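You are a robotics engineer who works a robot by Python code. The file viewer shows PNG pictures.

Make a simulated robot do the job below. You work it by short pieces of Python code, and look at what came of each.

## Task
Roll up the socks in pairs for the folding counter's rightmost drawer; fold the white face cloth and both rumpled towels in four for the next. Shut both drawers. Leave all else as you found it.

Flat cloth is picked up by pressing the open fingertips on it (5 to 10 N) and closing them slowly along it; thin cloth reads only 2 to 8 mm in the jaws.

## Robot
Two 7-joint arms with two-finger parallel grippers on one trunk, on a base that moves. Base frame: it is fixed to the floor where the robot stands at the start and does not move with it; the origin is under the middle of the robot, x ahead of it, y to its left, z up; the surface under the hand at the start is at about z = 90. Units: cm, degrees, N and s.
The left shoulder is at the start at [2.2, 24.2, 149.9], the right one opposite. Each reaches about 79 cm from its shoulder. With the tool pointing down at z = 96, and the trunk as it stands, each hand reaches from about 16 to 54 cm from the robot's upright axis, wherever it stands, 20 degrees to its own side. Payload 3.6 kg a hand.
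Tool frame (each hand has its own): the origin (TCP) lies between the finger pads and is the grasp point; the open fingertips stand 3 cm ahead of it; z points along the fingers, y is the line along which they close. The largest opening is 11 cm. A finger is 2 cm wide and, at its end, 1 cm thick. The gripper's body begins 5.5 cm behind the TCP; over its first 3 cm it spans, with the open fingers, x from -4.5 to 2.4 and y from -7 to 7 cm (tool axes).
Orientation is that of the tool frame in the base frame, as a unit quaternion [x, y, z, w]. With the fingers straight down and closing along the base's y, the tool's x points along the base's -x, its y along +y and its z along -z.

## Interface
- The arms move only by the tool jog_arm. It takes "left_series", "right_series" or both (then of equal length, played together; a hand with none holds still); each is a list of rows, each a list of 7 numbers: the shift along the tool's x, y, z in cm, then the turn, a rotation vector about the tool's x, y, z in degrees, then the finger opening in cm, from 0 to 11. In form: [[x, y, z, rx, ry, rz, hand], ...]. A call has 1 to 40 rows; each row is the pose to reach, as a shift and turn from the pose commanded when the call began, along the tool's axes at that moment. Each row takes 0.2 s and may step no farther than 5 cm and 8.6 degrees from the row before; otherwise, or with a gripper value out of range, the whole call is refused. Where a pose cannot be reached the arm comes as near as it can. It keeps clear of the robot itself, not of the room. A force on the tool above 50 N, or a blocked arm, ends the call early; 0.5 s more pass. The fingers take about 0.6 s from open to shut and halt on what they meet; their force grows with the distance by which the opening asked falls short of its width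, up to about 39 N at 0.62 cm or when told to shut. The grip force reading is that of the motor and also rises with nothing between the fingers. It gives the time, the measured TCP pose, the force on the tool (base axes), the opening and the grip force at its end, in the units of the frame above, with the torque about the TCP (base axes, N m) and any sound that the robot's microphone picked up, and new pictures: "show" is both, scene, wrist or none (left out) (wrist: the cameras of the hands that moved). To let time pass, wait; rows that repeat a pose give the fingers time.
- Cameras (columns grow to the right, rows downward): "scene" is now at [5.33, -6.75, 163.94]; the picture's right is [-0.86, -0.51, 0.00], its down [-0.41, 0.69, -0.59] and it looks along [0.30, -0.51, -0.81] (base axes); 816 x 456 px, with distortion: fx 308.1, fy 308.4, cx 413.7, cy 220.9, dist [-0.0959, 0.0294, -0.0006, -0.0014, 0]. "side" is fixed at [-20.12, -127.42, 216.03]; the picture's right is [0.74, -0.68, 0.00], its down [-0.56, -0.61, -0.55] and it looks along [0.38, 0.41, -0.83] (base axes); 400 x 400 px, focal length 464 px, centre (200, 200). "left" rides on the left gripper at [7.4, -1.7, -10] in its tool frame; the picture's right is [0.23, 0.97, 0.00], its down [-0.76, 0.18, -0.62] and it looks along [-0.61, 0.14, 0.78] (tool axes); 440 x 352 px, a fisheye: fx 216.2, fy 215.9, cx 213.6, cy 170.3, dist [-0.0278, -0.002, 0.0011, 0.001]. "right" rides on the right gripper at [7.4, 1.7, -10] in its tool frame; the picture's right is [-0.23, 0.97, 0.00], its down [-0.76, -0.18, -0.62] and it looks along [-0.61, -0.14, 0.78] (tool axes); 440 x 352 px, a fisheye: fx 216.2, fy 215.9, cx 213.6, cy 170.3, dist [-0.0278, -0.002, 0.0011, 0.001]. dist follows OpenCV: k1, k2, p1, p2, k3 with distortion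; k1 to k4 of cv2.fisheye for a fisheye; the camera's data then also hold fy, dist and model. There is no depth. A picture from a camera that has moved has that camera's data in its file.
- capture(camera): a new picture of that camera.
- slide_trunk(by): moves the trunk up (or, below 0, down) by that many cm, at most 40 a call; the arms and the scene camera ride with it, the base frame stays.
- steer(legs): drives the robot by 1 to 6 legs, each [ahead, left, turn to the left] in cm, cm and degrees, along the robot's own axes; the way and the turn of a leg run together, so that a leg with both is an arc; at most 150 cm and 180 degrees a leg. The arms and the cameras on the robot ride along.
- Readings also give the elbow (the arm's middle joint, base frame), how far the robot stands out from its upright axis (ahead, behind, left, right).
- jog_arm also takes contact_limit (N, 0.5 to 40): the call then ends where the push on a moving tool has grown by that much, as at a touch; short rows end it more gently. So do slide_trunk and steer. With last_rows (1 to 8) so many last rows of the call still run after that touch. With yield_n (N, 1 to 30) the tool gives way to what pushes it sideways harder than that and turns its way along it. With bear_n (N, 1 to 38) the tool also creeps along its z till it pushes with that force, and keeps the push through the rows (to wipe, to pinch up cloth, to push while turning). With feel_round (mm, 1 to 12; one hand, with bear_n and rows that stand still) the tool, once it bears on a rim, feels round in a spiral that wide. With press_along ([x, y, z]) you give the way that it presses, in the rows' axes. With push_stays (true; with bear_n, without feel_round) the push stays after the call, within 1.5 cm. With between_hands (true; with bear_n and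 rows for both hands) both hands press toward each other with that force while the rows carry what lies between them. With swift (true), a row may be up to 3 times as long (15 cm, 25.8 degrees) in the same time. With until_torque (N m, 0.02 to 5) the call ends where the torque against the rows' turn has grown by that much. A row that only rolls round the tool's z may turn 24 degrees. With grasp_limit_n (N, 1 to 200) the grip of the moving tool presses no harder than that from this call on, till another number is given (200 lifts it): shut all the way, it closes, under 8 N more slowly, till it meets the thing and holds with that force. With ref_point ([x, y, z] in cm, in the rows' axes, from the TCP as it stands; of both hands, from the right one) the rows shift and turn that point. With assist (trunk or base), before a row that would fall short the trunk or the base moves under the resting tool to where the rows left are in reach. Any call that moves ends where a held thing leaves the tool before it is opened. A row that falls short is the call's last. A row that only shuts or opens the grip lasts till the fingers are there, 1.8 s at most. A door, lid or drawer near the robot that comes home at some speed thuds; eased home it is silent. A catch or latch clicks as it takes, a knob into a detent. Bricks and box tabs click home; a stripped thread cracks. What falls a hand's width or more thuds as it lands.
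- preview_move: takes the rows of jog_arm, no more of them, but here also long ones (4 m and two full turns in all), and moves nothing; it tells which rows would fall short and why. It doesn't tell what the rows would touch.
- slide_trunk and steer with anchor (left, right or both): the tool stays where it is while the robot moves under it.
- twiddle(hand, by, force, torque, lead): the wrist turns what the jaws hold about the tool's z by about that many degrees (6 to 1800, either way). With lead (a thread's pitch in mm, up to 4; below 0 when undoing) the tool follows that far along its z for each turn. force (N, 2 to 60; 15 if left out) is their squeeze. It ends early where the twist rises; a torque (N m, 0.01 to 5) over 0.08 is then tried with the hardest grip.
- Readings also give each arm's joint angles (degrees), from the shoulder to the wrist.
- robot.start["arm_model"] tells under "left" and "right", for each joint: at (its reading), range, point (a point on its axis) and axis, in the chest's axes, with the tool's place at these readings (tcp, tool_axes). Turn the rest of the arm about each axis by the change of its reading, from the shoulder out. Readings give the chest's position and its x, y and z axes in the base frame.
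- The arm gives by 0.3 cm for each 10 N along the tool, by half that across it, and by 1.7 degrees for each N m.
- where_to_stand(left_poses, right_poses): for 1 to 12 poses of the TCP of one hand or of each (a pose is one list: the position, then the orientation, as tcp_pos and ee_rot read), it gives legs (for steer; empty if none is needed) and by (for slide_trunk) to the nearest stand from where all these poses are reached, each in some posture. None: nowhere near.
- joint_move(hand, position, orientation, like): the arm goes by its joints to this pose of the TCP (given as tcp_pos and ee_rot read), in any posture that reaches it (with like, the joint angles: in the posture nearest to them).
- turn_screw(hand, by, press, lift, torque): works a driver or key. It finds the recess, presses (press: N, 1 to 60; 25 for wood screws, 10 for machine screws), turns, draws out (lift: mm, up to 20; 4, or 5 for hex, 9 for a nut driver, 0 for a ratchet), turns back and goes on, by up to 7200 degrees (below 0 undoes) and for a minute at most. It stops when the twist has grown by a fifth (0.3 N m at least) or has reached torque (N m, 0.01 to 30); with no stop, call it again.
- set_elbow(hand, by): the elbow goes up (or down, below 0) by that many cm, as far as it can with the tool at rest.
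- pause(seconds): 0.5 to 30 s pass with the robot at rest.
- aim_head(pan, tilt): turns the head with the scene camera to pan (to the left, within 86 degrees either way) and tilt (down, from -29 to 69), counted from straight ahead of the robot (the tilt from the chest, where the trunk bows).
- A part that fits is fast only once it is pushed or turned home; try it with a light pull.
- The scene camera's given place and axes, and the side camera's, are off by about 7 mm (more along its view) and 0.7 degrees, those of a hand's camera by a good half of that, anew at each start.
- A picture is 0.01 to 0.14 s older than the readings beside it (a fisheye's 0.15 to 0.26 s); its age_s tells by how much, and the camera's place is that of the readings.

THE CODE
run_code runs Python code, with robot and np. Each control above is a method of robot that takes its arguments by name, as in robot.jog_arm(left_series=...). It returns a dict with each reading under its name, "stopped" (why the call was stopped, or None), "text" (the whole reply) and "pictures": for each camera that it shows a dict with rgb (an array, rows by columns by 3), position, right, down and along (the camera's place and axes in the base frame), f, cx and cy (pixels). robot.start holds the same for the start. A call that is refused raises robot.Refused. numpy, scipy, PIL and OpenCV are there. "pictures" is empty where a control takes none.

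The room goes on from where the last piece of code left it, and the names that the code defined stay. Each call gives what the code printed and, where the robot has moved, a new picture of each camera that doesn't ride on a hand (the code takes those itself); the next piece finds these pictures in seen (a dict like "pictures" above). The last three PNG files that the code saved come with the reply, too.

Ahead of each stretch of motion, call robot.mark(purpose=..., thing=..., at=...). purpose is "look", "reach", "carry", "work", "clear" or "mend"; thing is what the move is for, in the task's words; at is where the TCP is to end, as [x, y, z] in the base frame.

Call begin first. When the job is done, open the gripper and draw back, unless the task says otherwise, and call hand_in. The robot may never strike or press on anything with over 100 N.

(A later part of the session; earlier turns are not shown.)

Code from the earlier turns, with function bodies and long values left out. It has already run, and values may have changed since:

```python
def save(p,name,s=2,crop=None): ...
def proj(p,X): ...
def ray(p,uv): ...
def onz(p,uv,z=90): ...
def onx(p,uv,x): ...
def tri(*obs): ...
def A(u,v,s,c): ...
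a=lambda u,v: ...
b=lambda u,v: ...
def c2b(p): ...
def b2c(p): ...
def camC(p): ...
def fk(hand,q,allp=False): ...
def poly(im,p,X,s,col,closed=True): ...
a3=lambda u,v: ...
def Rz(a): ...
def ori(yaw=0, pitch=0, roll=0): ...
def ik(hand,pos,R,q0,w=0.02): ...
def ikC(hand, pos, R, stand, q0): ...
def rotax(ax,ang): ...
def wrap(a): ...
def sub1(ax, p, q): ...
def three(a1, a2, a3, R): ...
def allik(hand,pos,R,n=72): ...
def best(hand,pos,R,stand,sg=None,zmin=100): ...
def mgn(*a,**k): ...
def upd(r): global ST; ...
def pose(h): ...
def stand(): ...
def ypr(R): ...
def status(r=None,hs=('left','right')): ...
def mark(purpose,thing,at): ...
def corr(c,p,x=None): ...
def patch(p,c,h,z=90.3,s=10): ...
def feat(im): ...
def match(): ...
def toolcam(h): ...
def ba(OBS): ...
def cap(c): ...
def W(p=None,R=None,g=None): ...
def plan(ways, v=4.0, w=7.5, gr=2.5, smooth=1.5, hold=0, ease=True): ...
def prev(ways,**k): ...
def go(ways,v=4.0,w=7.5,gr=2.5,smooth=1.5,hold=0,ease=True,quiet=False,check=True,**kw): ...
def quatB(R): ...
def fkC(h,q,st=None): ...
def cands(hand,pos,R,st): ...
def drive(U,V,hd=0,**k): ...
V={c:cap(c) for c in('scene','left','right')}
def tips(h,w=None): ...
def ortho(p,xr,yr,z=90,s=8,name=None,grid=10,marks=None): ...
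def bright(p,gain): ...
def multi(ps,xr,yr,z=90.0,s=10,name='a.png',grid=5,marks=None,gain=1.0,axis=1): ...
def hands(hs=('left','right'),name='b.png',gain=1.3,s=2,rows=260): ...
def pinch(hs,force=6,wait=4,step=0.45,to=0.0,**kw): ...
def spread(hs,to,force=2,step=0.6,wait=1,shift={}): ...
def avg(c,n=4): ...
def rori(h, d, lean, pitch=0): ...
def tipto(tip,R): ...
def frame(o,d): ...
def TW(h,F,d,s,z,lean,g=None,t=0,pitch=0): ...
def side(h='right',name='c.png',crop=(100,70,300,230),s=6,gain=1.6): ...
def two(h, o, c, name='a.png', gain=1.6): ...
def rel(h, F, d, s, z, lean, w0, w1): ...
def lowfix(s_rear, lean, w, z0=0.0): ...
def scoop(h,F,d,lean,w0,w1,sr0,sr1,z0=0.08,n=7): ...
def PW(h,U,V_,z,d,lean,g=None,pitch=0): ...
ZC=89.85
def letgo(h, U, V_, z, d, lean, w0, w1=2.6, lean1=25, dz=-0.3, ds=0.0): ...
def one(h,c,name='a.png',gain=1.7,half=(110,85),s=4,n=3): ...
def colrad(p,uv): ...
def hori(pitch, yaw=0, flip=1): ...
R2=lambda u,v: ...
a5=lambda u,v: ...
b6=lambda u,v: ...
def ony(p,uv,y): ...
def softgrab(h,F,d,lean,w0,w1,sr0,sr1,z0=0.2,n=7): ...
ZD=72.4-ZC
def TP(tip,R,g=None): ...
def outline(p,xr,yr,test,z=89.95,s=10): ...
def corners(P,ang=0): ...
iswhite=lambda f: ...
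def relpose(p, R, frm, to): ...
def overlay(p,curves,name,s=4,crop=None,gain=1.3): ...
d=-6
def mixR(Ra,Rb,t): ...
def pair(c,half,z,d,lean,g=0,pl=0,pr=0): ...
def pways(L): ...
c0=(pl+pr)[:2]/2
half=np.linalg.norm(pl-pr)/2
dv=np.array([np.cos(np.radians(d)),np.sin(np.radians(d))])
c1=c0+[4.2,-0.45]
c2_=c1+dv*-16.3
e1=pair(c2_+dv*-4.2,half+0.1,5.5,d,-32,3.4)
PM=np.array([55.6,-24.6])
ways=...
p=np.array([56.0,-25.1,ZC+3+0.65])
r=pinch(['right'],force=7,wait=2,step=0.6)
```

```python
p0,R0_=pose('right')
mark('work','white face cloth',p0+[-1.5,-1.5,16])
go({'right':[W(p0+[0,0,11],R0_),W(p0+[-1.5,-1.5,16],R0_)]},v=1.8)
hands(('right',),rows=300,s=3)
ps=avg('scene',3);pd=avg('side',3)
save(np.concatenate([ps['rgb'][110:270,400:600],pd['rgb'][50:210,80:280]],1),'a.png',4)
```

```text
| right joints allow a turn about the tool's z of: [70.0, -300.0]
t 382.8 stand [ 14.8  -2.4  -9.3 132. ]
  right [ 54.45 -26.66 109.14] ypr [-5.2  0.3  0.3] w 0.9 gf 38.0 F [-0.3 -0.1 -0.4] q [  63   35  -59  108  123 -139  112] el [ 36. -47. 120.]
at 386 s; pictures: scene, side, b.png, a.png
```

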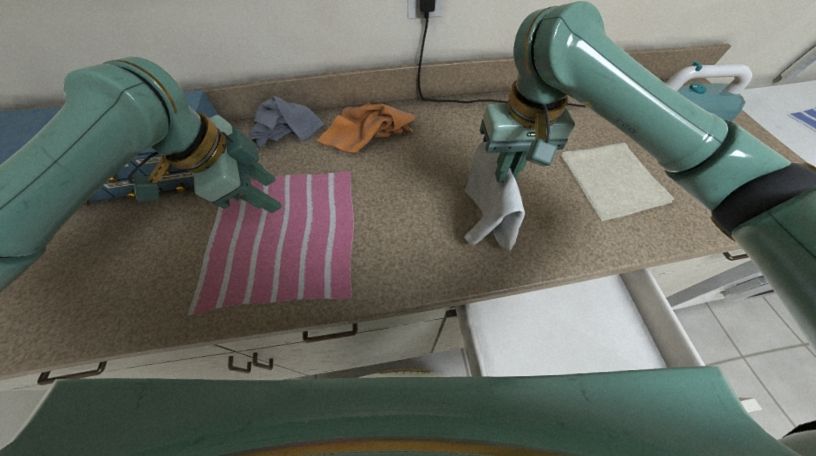

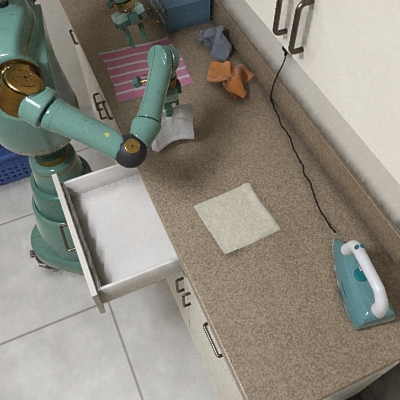

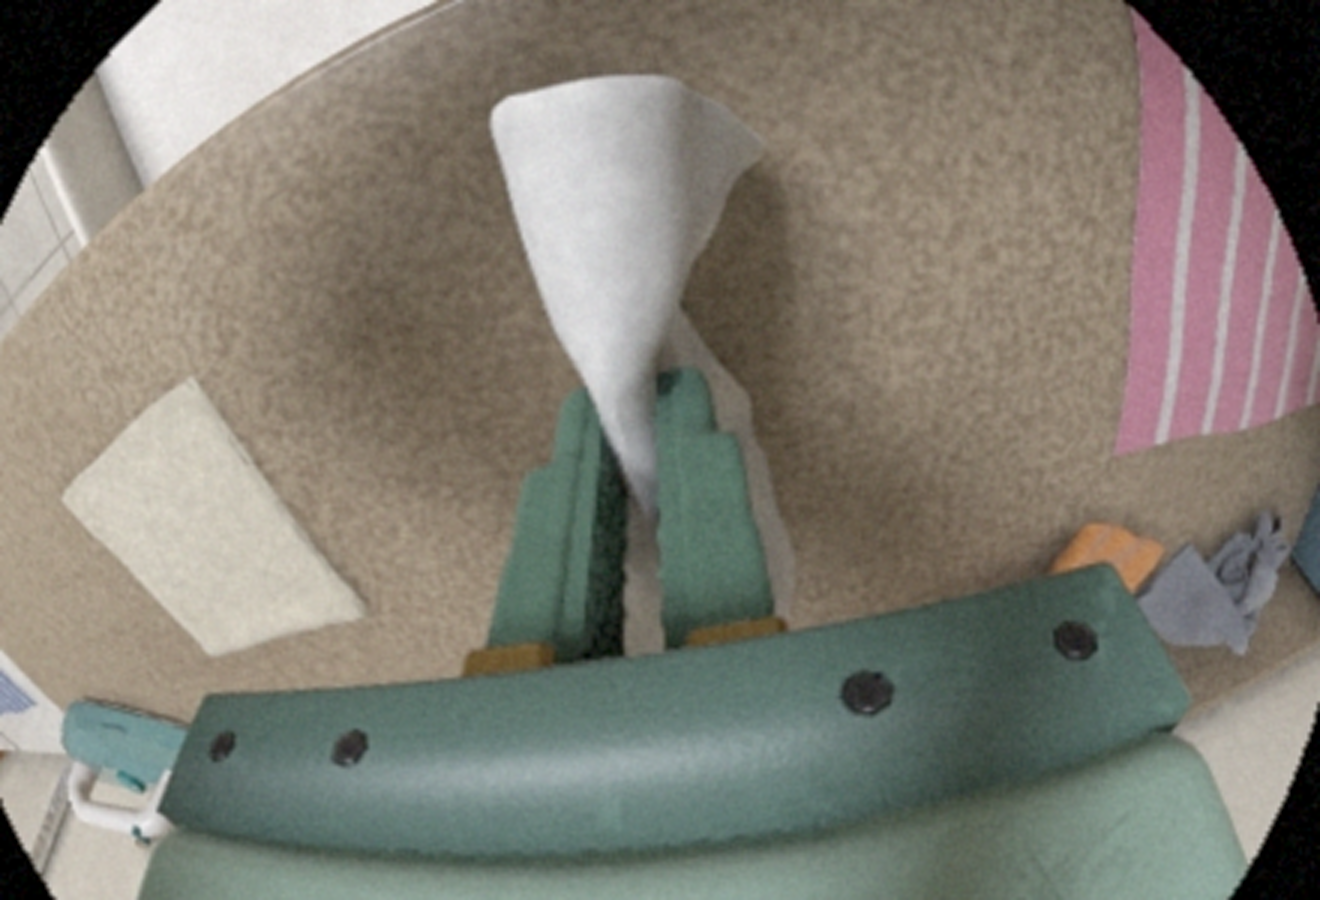

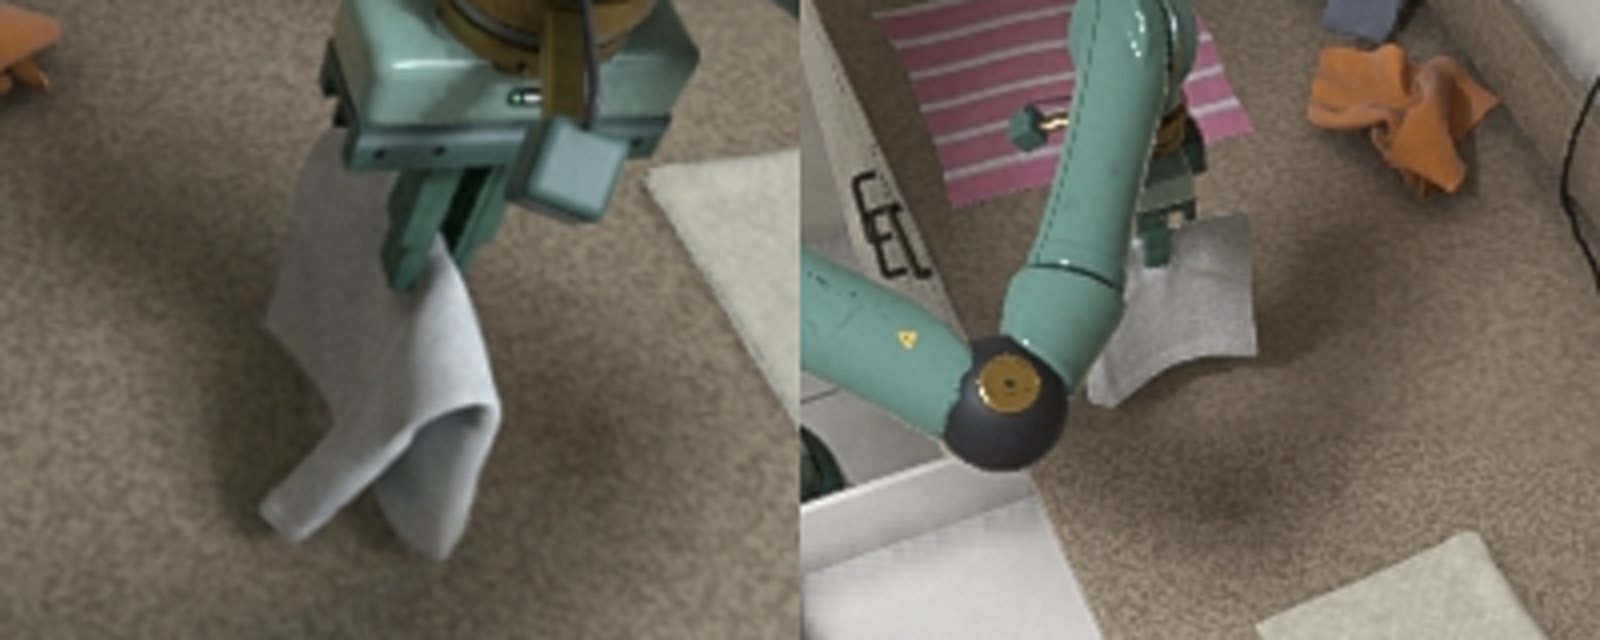

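```python
ps=avg('scene',4);pd=avg('side',6)
multi([ps,pd],(5,45),(-72,-12),z=83.6,s=14,name='a.png')
multi([ps,pd],(5,55),(-72,-12),z=72.4,s=14,name='b.png')
print(tri((ps,A(290,542,4,(400,110))),(V['right'],A(765,148,3,(0,0)))))
print(tri((ps,A(443,560,4,(400,110))),(pd,A(1100-800,403,4,(80,50)))))
print(onx(pd,A(1255-800,355,4,(80,50)),62),onx(ps,A(268,325,4,(400,110)),62))
```

```text
(array([ 50.62, -21.27,  92.88]), array([1.18, 1.18]))
(array([ 47.5 , -28.75,  92.97]), array([0.26, 0.26]))
[[ 62.   -29.25  92.92]] [[ 62.   -24.23  93.16]]
at 386 s; pictures: a.png, b.png
```

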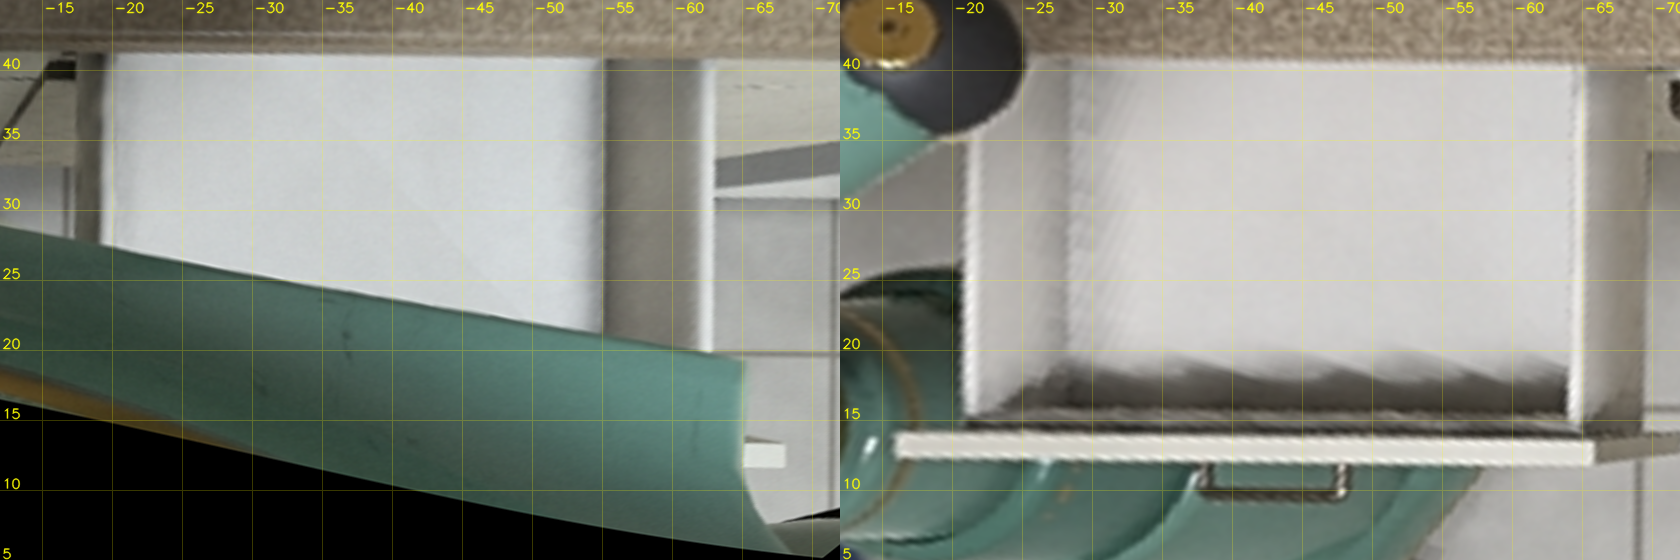

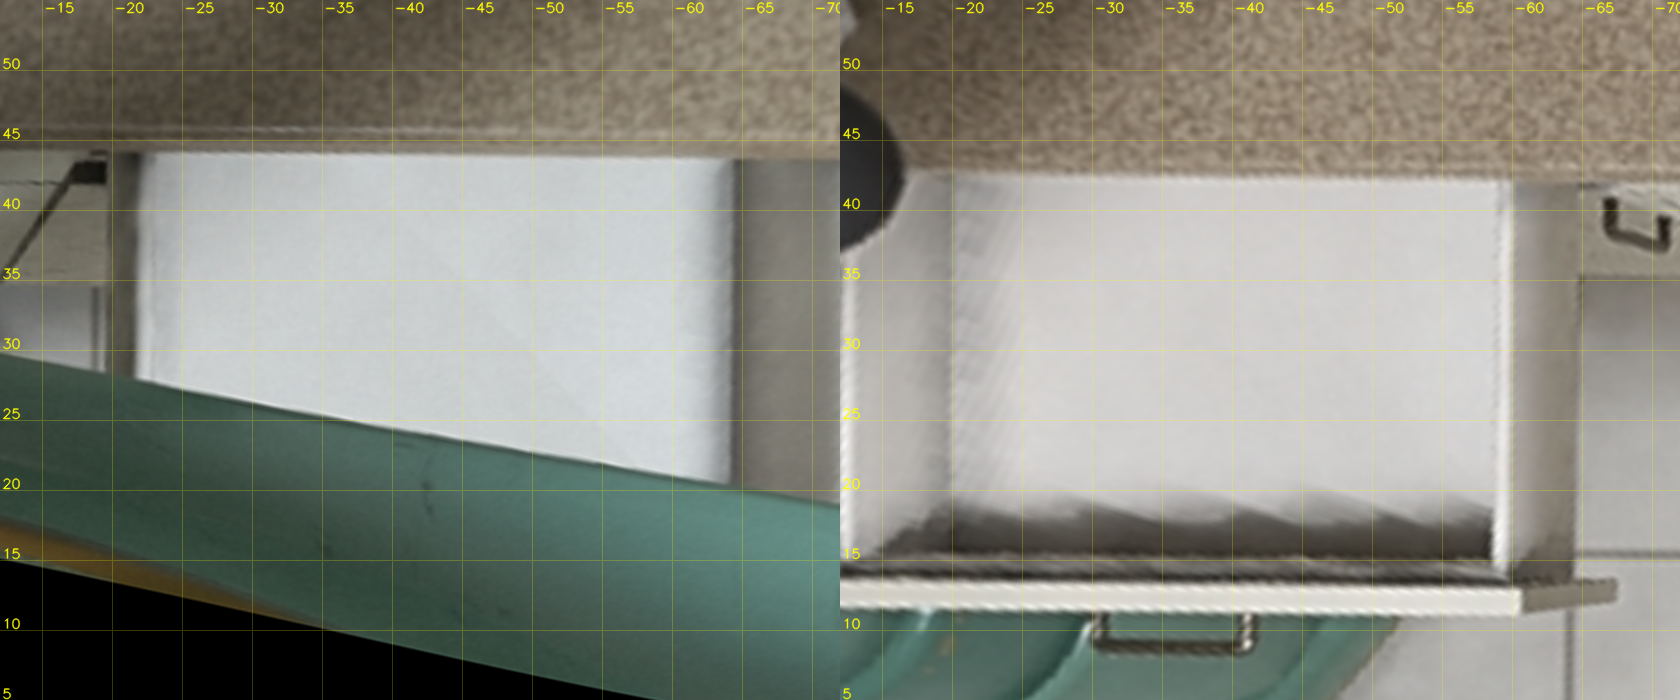

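```python
print(ZD+ZC)
ways={'right':[TP((43,-41,106),ori(-3,0,4)),TP((30.5,-45,105.3),ori(-1,0,9)),TP((28.5,-39,98),ori(-1,0,13)),TP((28.3,-27,89),ori(-1,0,18))]}
r=prev(ways,v=3)
if 'every row' in r['text']:
    mark('carry','white face cloth',ways['right'][-1][0])
    go(ways,v=3)
    V['right']=avg('right',3);save(bright(V['right'],1.2),'b.png',3)
    ps=avg('scene',3);pd=avg('side',3)
    save(np.concatenate([ps['rgb'][240:400,440:640],pd['rgb'][130:290,20:220]],1),'a.png',4)
```

```text
72.4
21 rows: every row is in reach
  | right joints allow a turn about the tool's z of: [100.0, -250.0]
t 390.1 stand [ 14.8  -2.4  -9.3 132. ]
  right [ 28.31 -28.08  91.94] ypr [-1.  -0.1 17.6] w 0.84 gf 36.5 F [ 0.2 -0.4 -0.4] q [  9  71 -59 139  66 -71  75] el [ 13. -56. 120.]
at 391 s; pictures: scene, side, b.png, a.png
```

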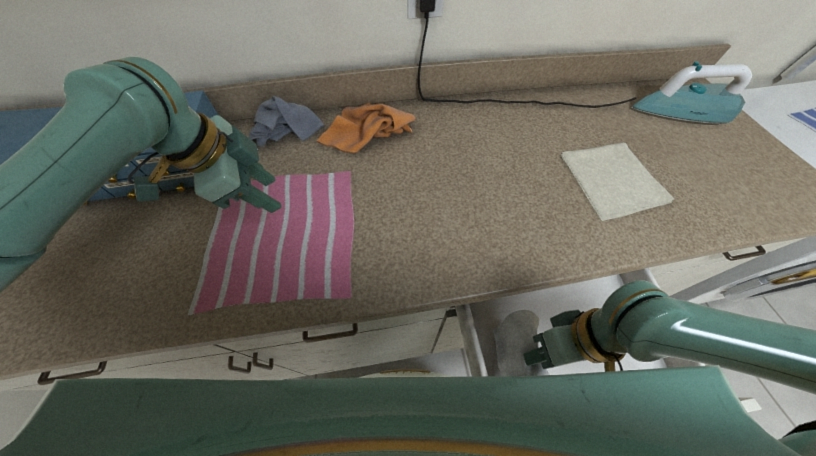

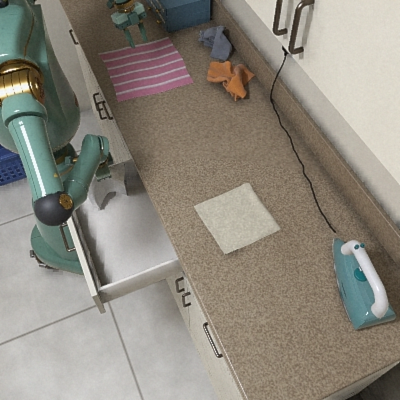

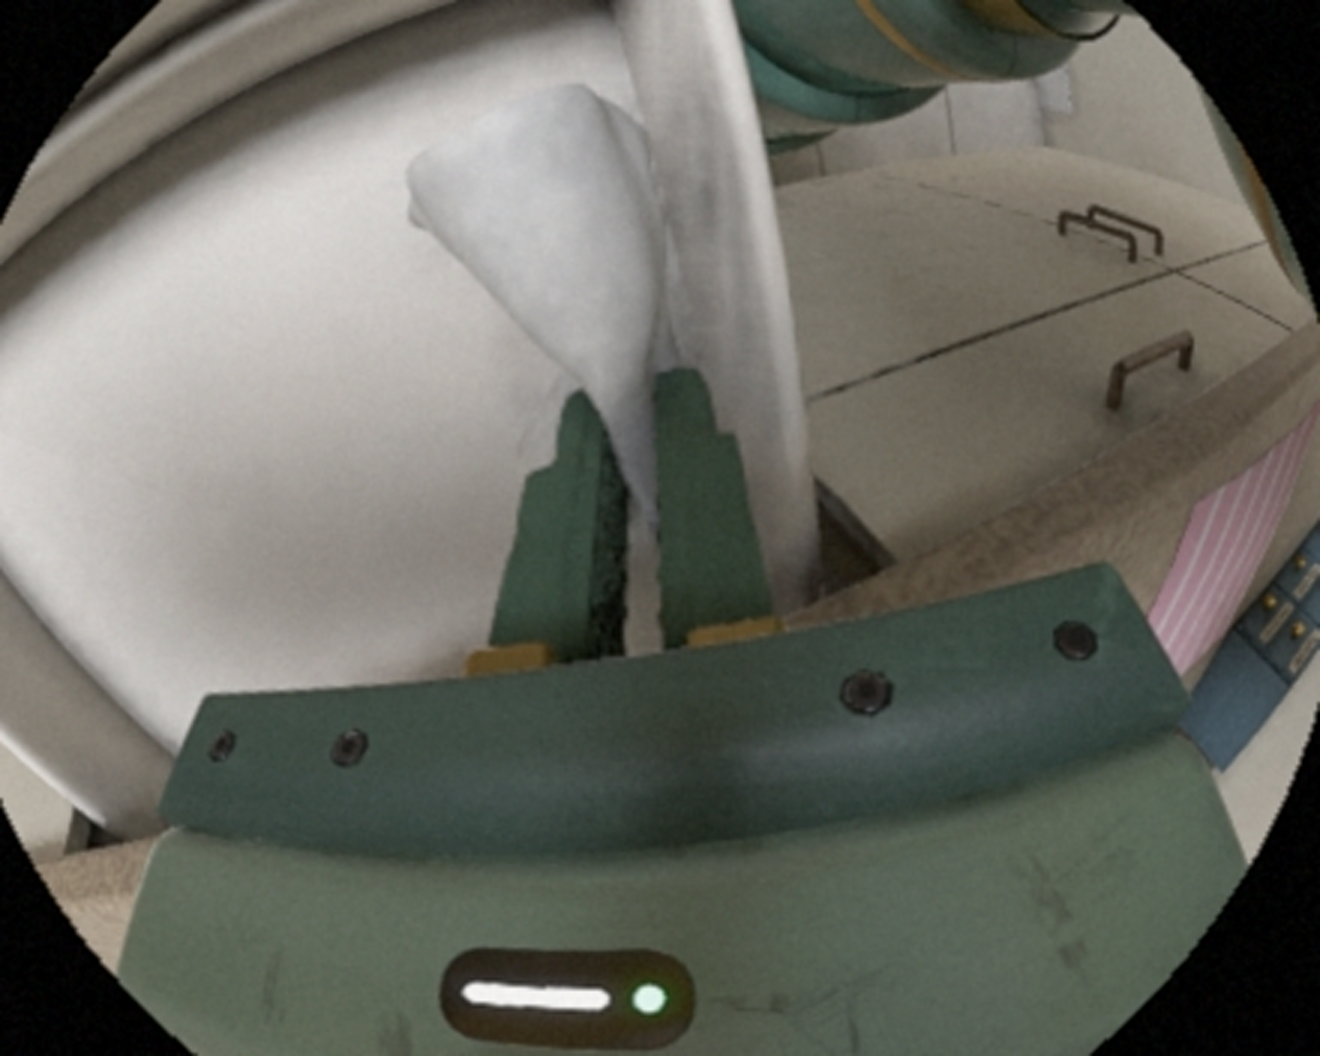

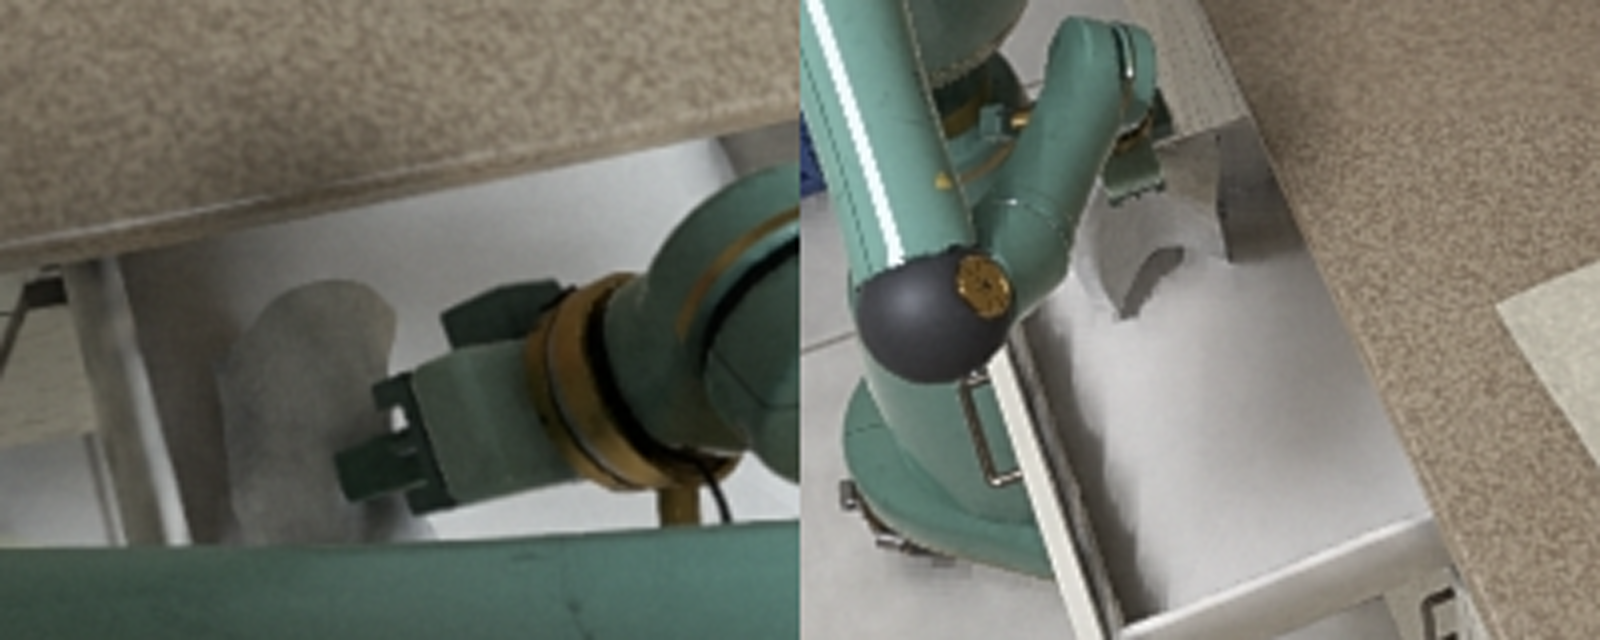

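```python
ph=V['right']
print(ony(ph,A(632,60,3,(0,0)),-20.6),ony(ph,A(100,680,3,(0,0)),-63.2),onx(ph,A(250,102,3,(0,0)),15.5))
print(tri((ph,A(412,222,3,(0,0))),(pd,A(1125-800,320,4,(20,130)))))
cur=[]
for z in (72.4,73.6): cur.append(np.array([[u,-20.6,z] for u in np.linspace(45,15.5,20)]+[[15.5,v_,z] for v_ in np.linspace(-20.6,-63.2,30)]+[[u,-63.2,z] for u in np.linspace(15.5,45,20)]))
cur.append(np.array([[u,-20.6,82] for u in np.linspace(45,15.5,20)]+[[15.5,v_,82] for v_ in np.linspace(-20.6,-63.2,30)]+[[u,-63.2,82] for u in np.linspace(15.5,45,20)]))
overlay(ph,cur,'b.png',4,(0,0,330,300),gain=1.0);
```

```text
[[ 20.28 -20.6   73.98]] [[ 38.81 -63.2   73.28]] [[ 15.5  -36.52  70.83]]
(array([ 24.13, -31.27,  74.41]), array([0.08, 0.08]))
at 391 s; pictures: b.png
```

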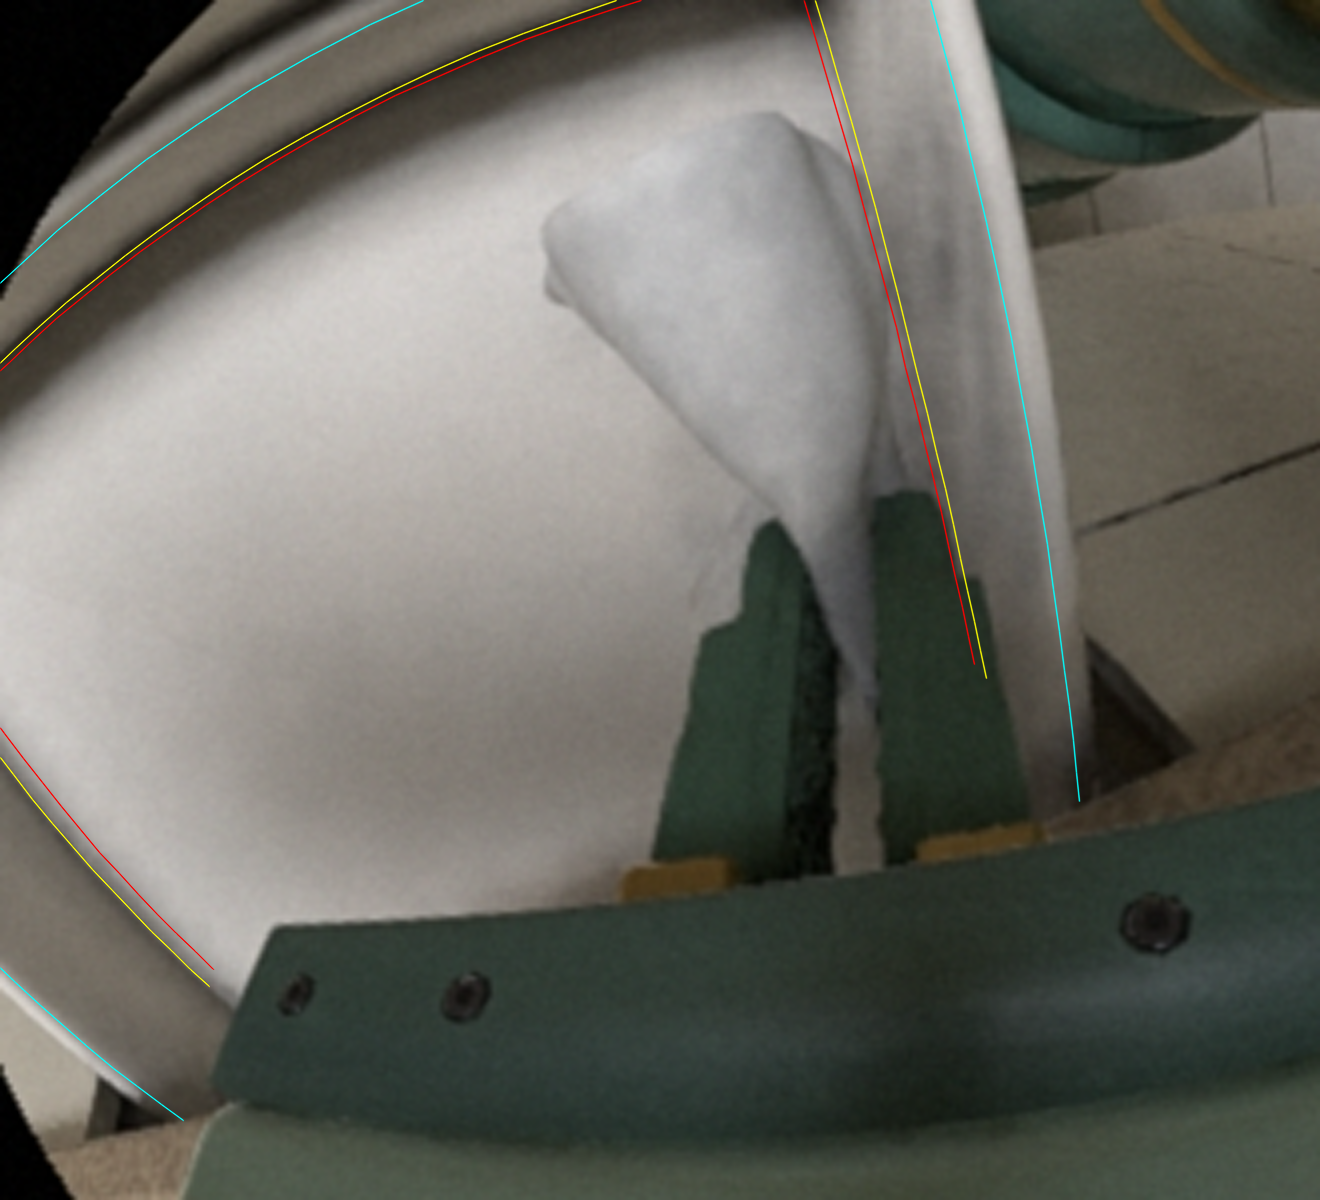

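```python
ZF=73.5
ways={'right':[TP((28.3,-26.5,87.3),ori(-1,0,26)),TP((28.3,-32,86.0),ori(-1,0,33)),TP((28.3,-36.5,82.8),ori(-1,0,36))]}
r=prev(ways,v=1.6)
if 'every row' in r['text']:
    mark('carry','white face cloth',ways['right'][-1][0])
    go(ways,v=1.6,w=5)
    V['right']=avg('right',3);save(bright(V['right'],1.1),'b.png',3)
    ps=avg('scene',3);pd=avg('side',3)
    save(np.concatenate([bright(ps,1.5)['rgb'][260:400,440:620],bright(pd,1.2)['rgb'][140:280,30:190]],1),'a.png',5)
```

```text
11 rows: every row is in reach
  | right joints allow a turn about the tool's z of: [180.0, -170.0]
t 393.4 stand [ 14.8  -2.4  -9.3 132. ]
  right [ 28.24 -38.29  85.21] ypr [-1.   0.1 36. ] w 0.84 gf 36.6 F [ 0.7 -0.8 -0.4] q [  3  78 -58 107 118 -42  -2] el [ 11. -57. 123.]
at 394 s; pictures: scene, side, b.png, a.png
```

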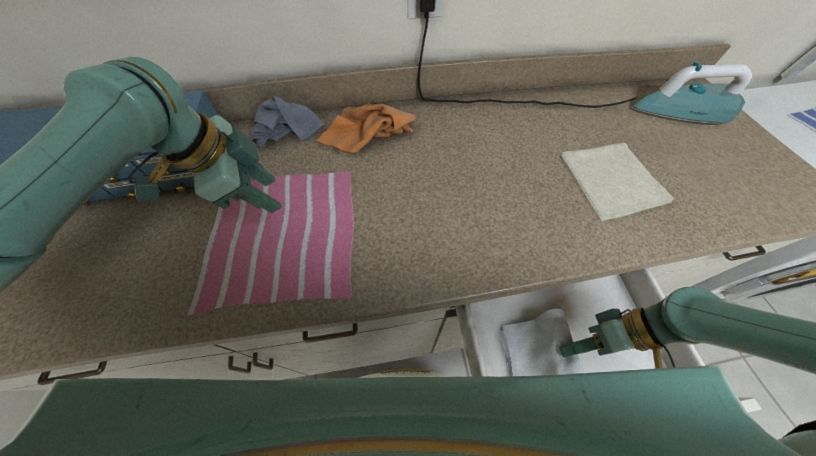

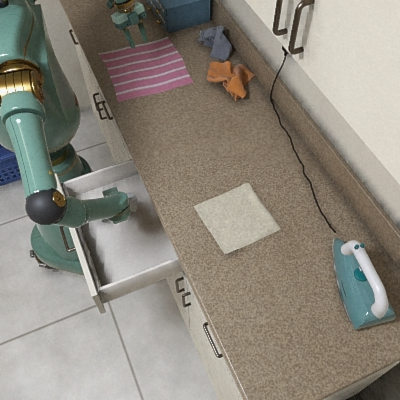

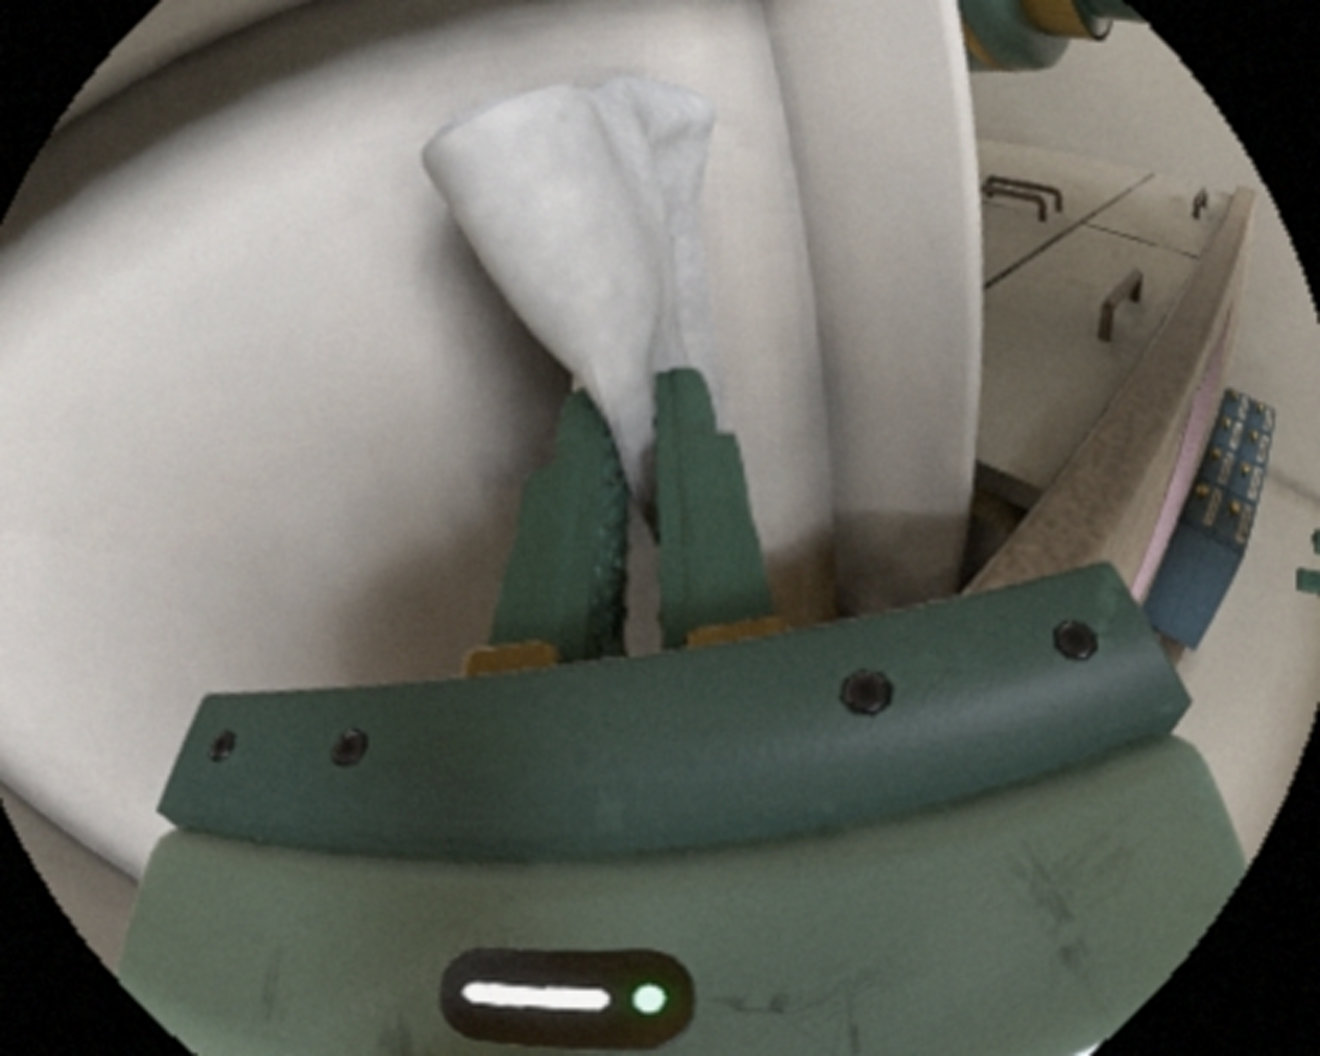

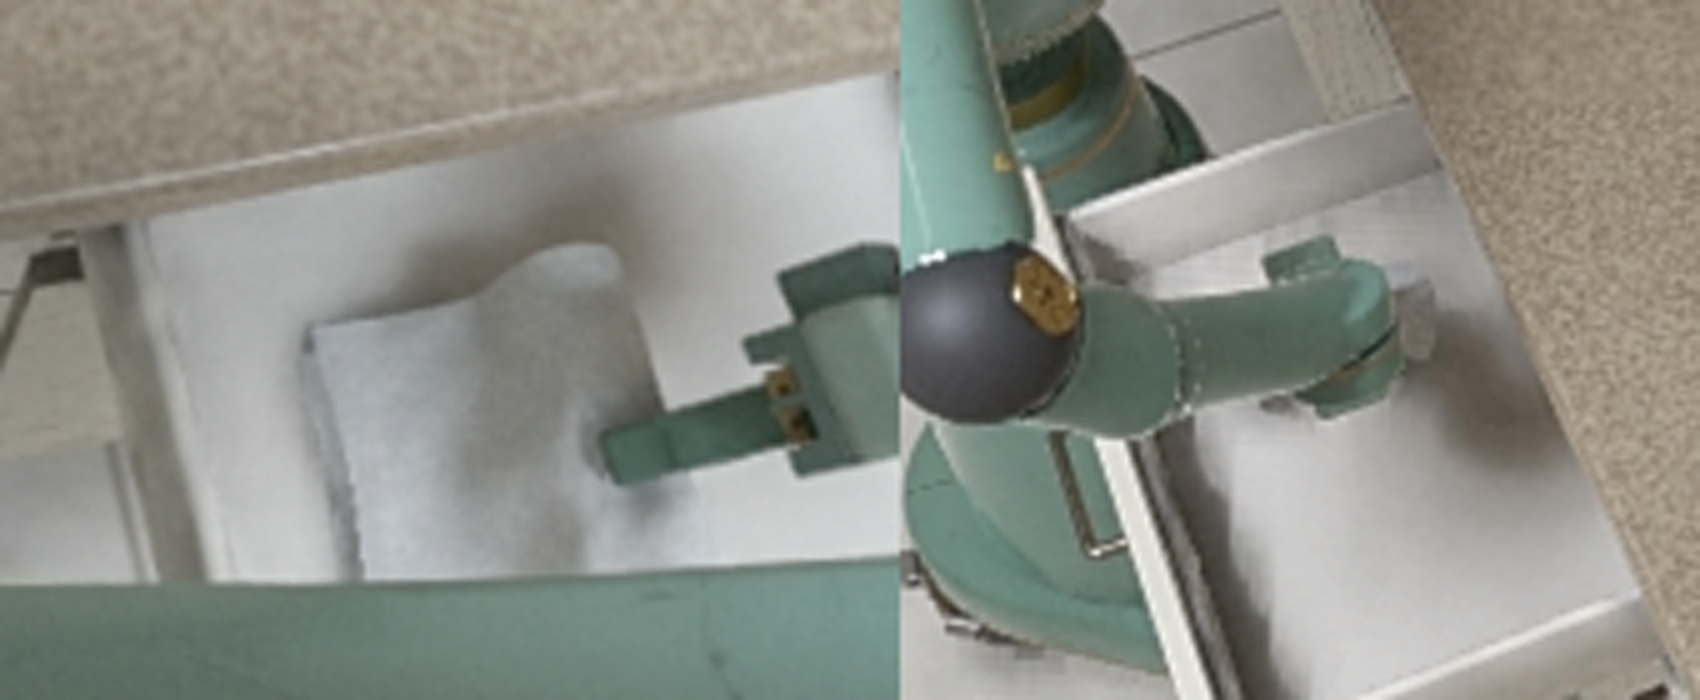

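```python
ph=V['right']
for uv in [(790,130),(812,300),(830,460)]: print(ony(ph,A(*uv,3,(0,0)),-20.6))
print(ony(ph,A(60,825,3,(0,0)),-63.2))
for uv in [(712,112),(715,400),(620,78)]: print(onz(ph,A(*uv,3,(0,0)),73.9))
for uv in [(312,325),(355,560),(303,345),(338,560)]: print(onz(ps,A(*uv,5,(440,260)),73.9))
```

```text
[[ 24.95 -20.6   73.76]]
[[ 33.52 -20.6   73.33]]
[[ 43.32 -20.6   73.33]]
[[ 35.01 -63.2   73.36]]
[[ 23.33 -24.95  73.9 ]]
[[ 35.24 -28.08  73.9 ]]
[[ 21.14 -28.71  73.9 ]]
[[ 37.4  -28.99  73.9 ]]
[[ 27.46 -27.68  73.9 ]]
[[ 36.63 -28.29  73.9 ]]
[[ 27.61 -26.96  73.9 ]]
at 394 s; pictures: none, as the robot has not moved
```

```python
ZF=73.35
ways={'right':[TP((28.3,-39.3,79),ori(-1,0,36)),TP((28.3,-41.3,ZF+1.4),ori(-1,0,36))]}
mark('carry','white face cloth',ways['right'][-1][0])
go(ways,v=1.5)
def dlook():
    V['right']=avg('right',3);save(bright(V['right'],1.1),'b.png',3,crop=(0,0,440,260))
    ps=avg('scene',3);pd=avg('side',3)
    save(np.concatenate([bright(ps,1.5)['rgb'][260:400,460:680],bright(pd,1.2)['rgb'][150:290,50:190]],1),'a.png',5)
dlook()
```

```text
| right joints allow a turn about the tool's z of: [210.0, -160.0]
t 395.6 stand [ 14.8  -2.4  -9.3 132. ]
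  right [ 28.27 -42.96  77.23] ypr [-0.9  0.1 36.3] w 0.84 gf 36.6 F [ 0.6 -0.3  1.4] q [  4  65 -57  81 130 -51 -20] el [ 12. -55. 117.]
at 396 s; pictures: scene, side, b.png, a.png
```

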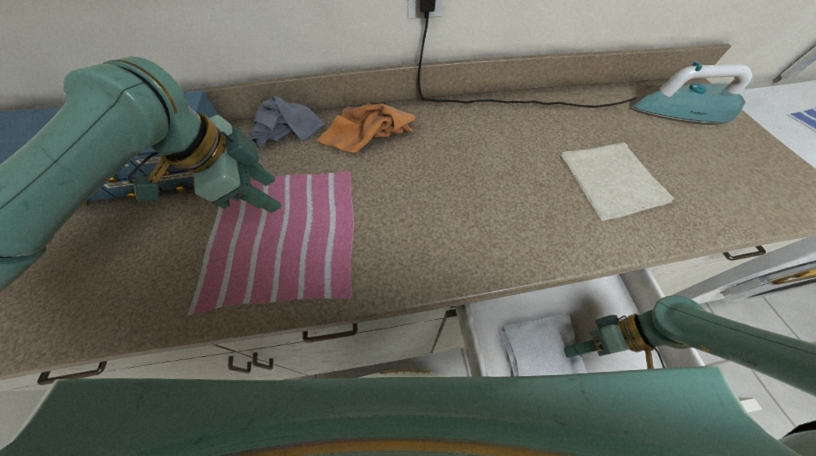

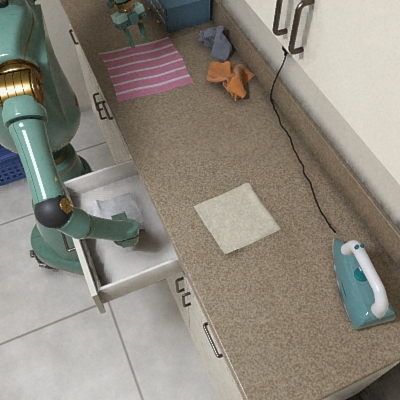

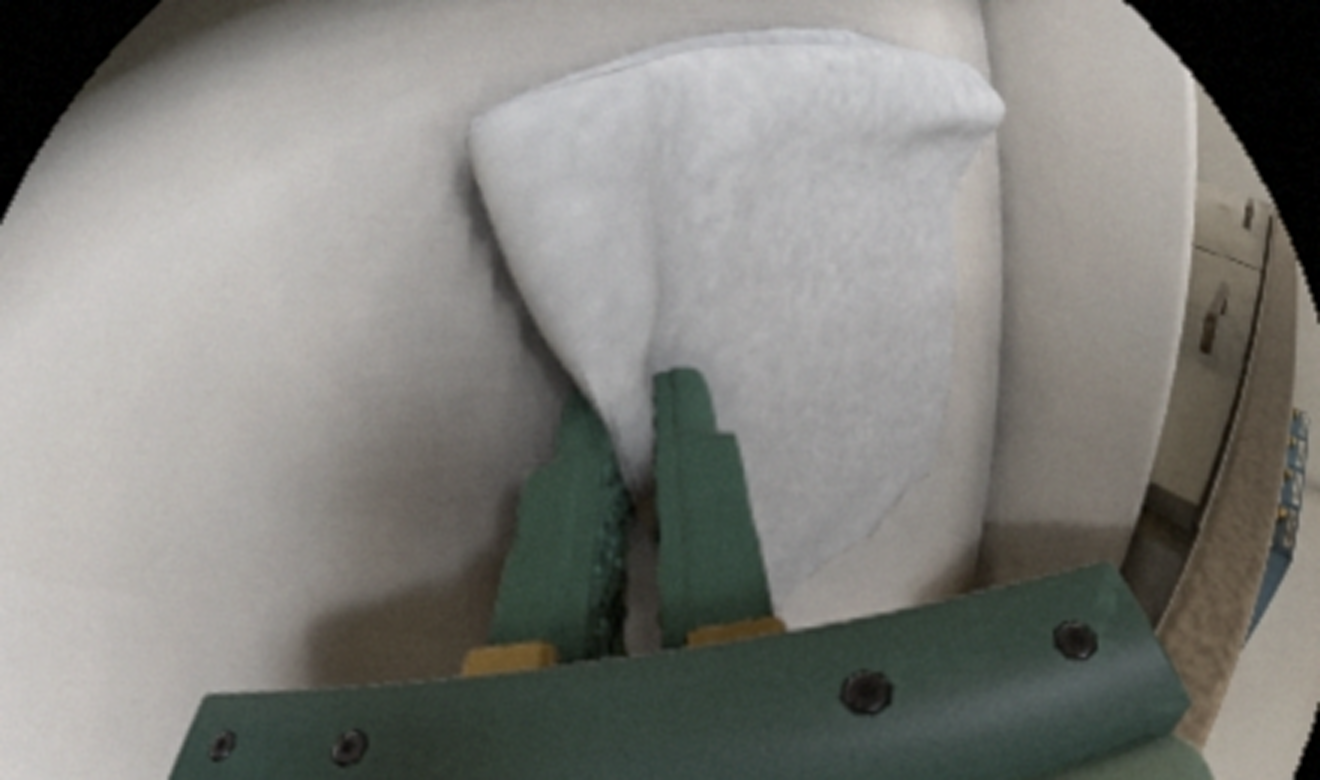

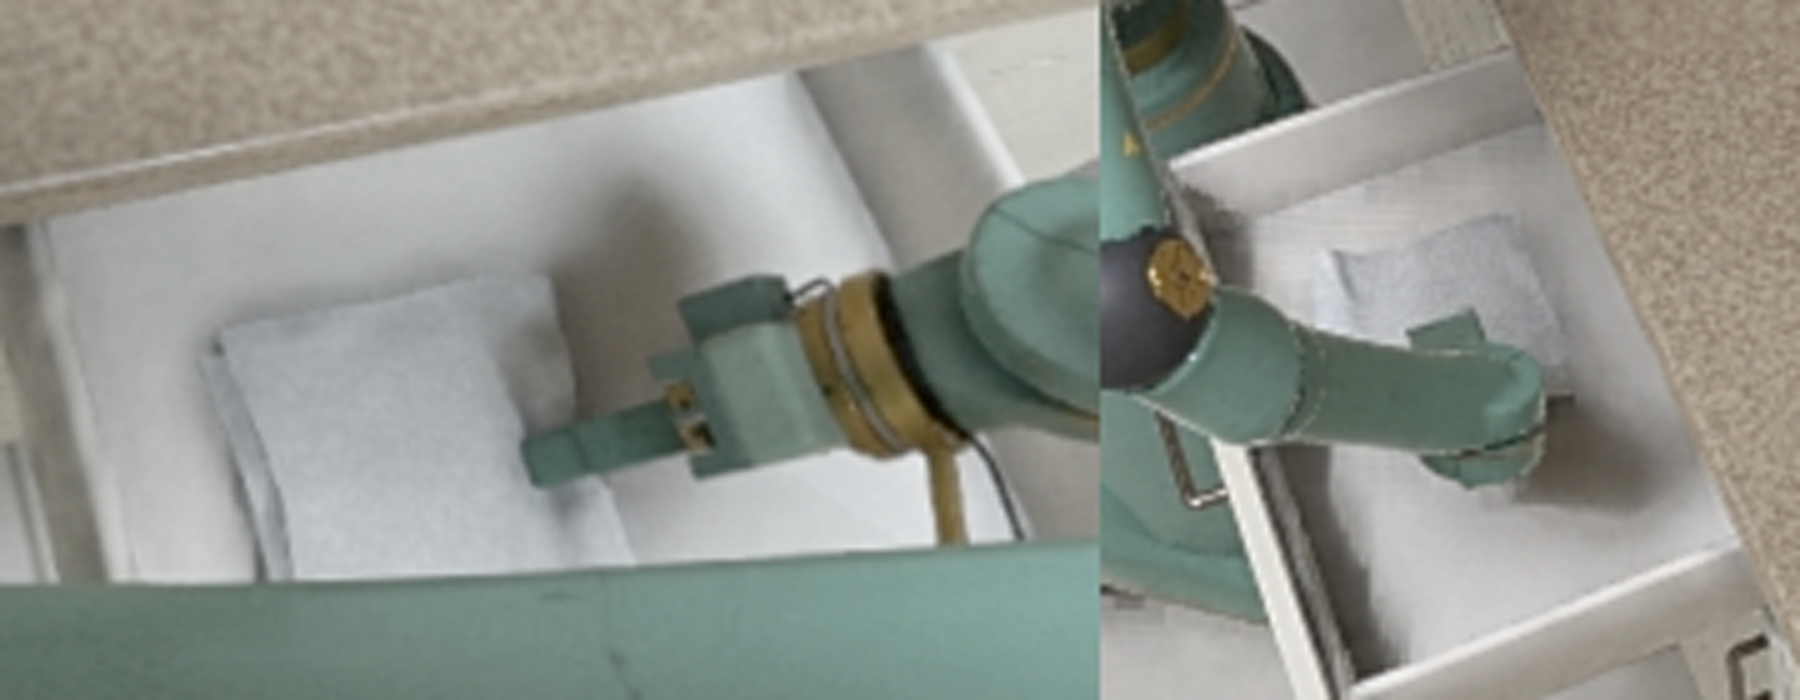

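```python
R36=ori(-1,0,36)
ways={'right':[TP((28.3,-41.3+dv_,ZF+z),R36,g) for dv_,z,g in[(0,1.6,1.4),(-0.6,1.95,2.5),(-1.5,2.3,3.6),(-3.0,2.7,3.6)]]}
mark('clear','white face cloth',(30,-44,98))
go(ways,v=0.9,gr=1.0,smooth=0,ease=False,quiet=True)
ways={'right':[TP((28.3,-46,ZF+6.5),ori(-1,0,32),3.8),TP((30,-44,95),ori(-1,0,10),4.2)]}
go(ways)
dlook()
multi([V['right'],avg('scene',3),avg('side',4)],(15,42),(-52,-20),z=74.4,s=18,name='c.png')
```

```text
| right joints allow a turn about the tool's z of: [120.0, -210.0]
t 399.5 stand [ 14.8  -2.4  -9.3 132. ]
  right [ 29.95 -44.51  98.03] ypr [-1.   0.3  9.8] w 4.2 gf 0.0 F [-0.  -0.5 -0.1] q [ 10 101 -51 133  90 -52  44] el [ 11. -58. 136.]
at 399 s; pictures: scene, side, b.png, a.png, c.png
```

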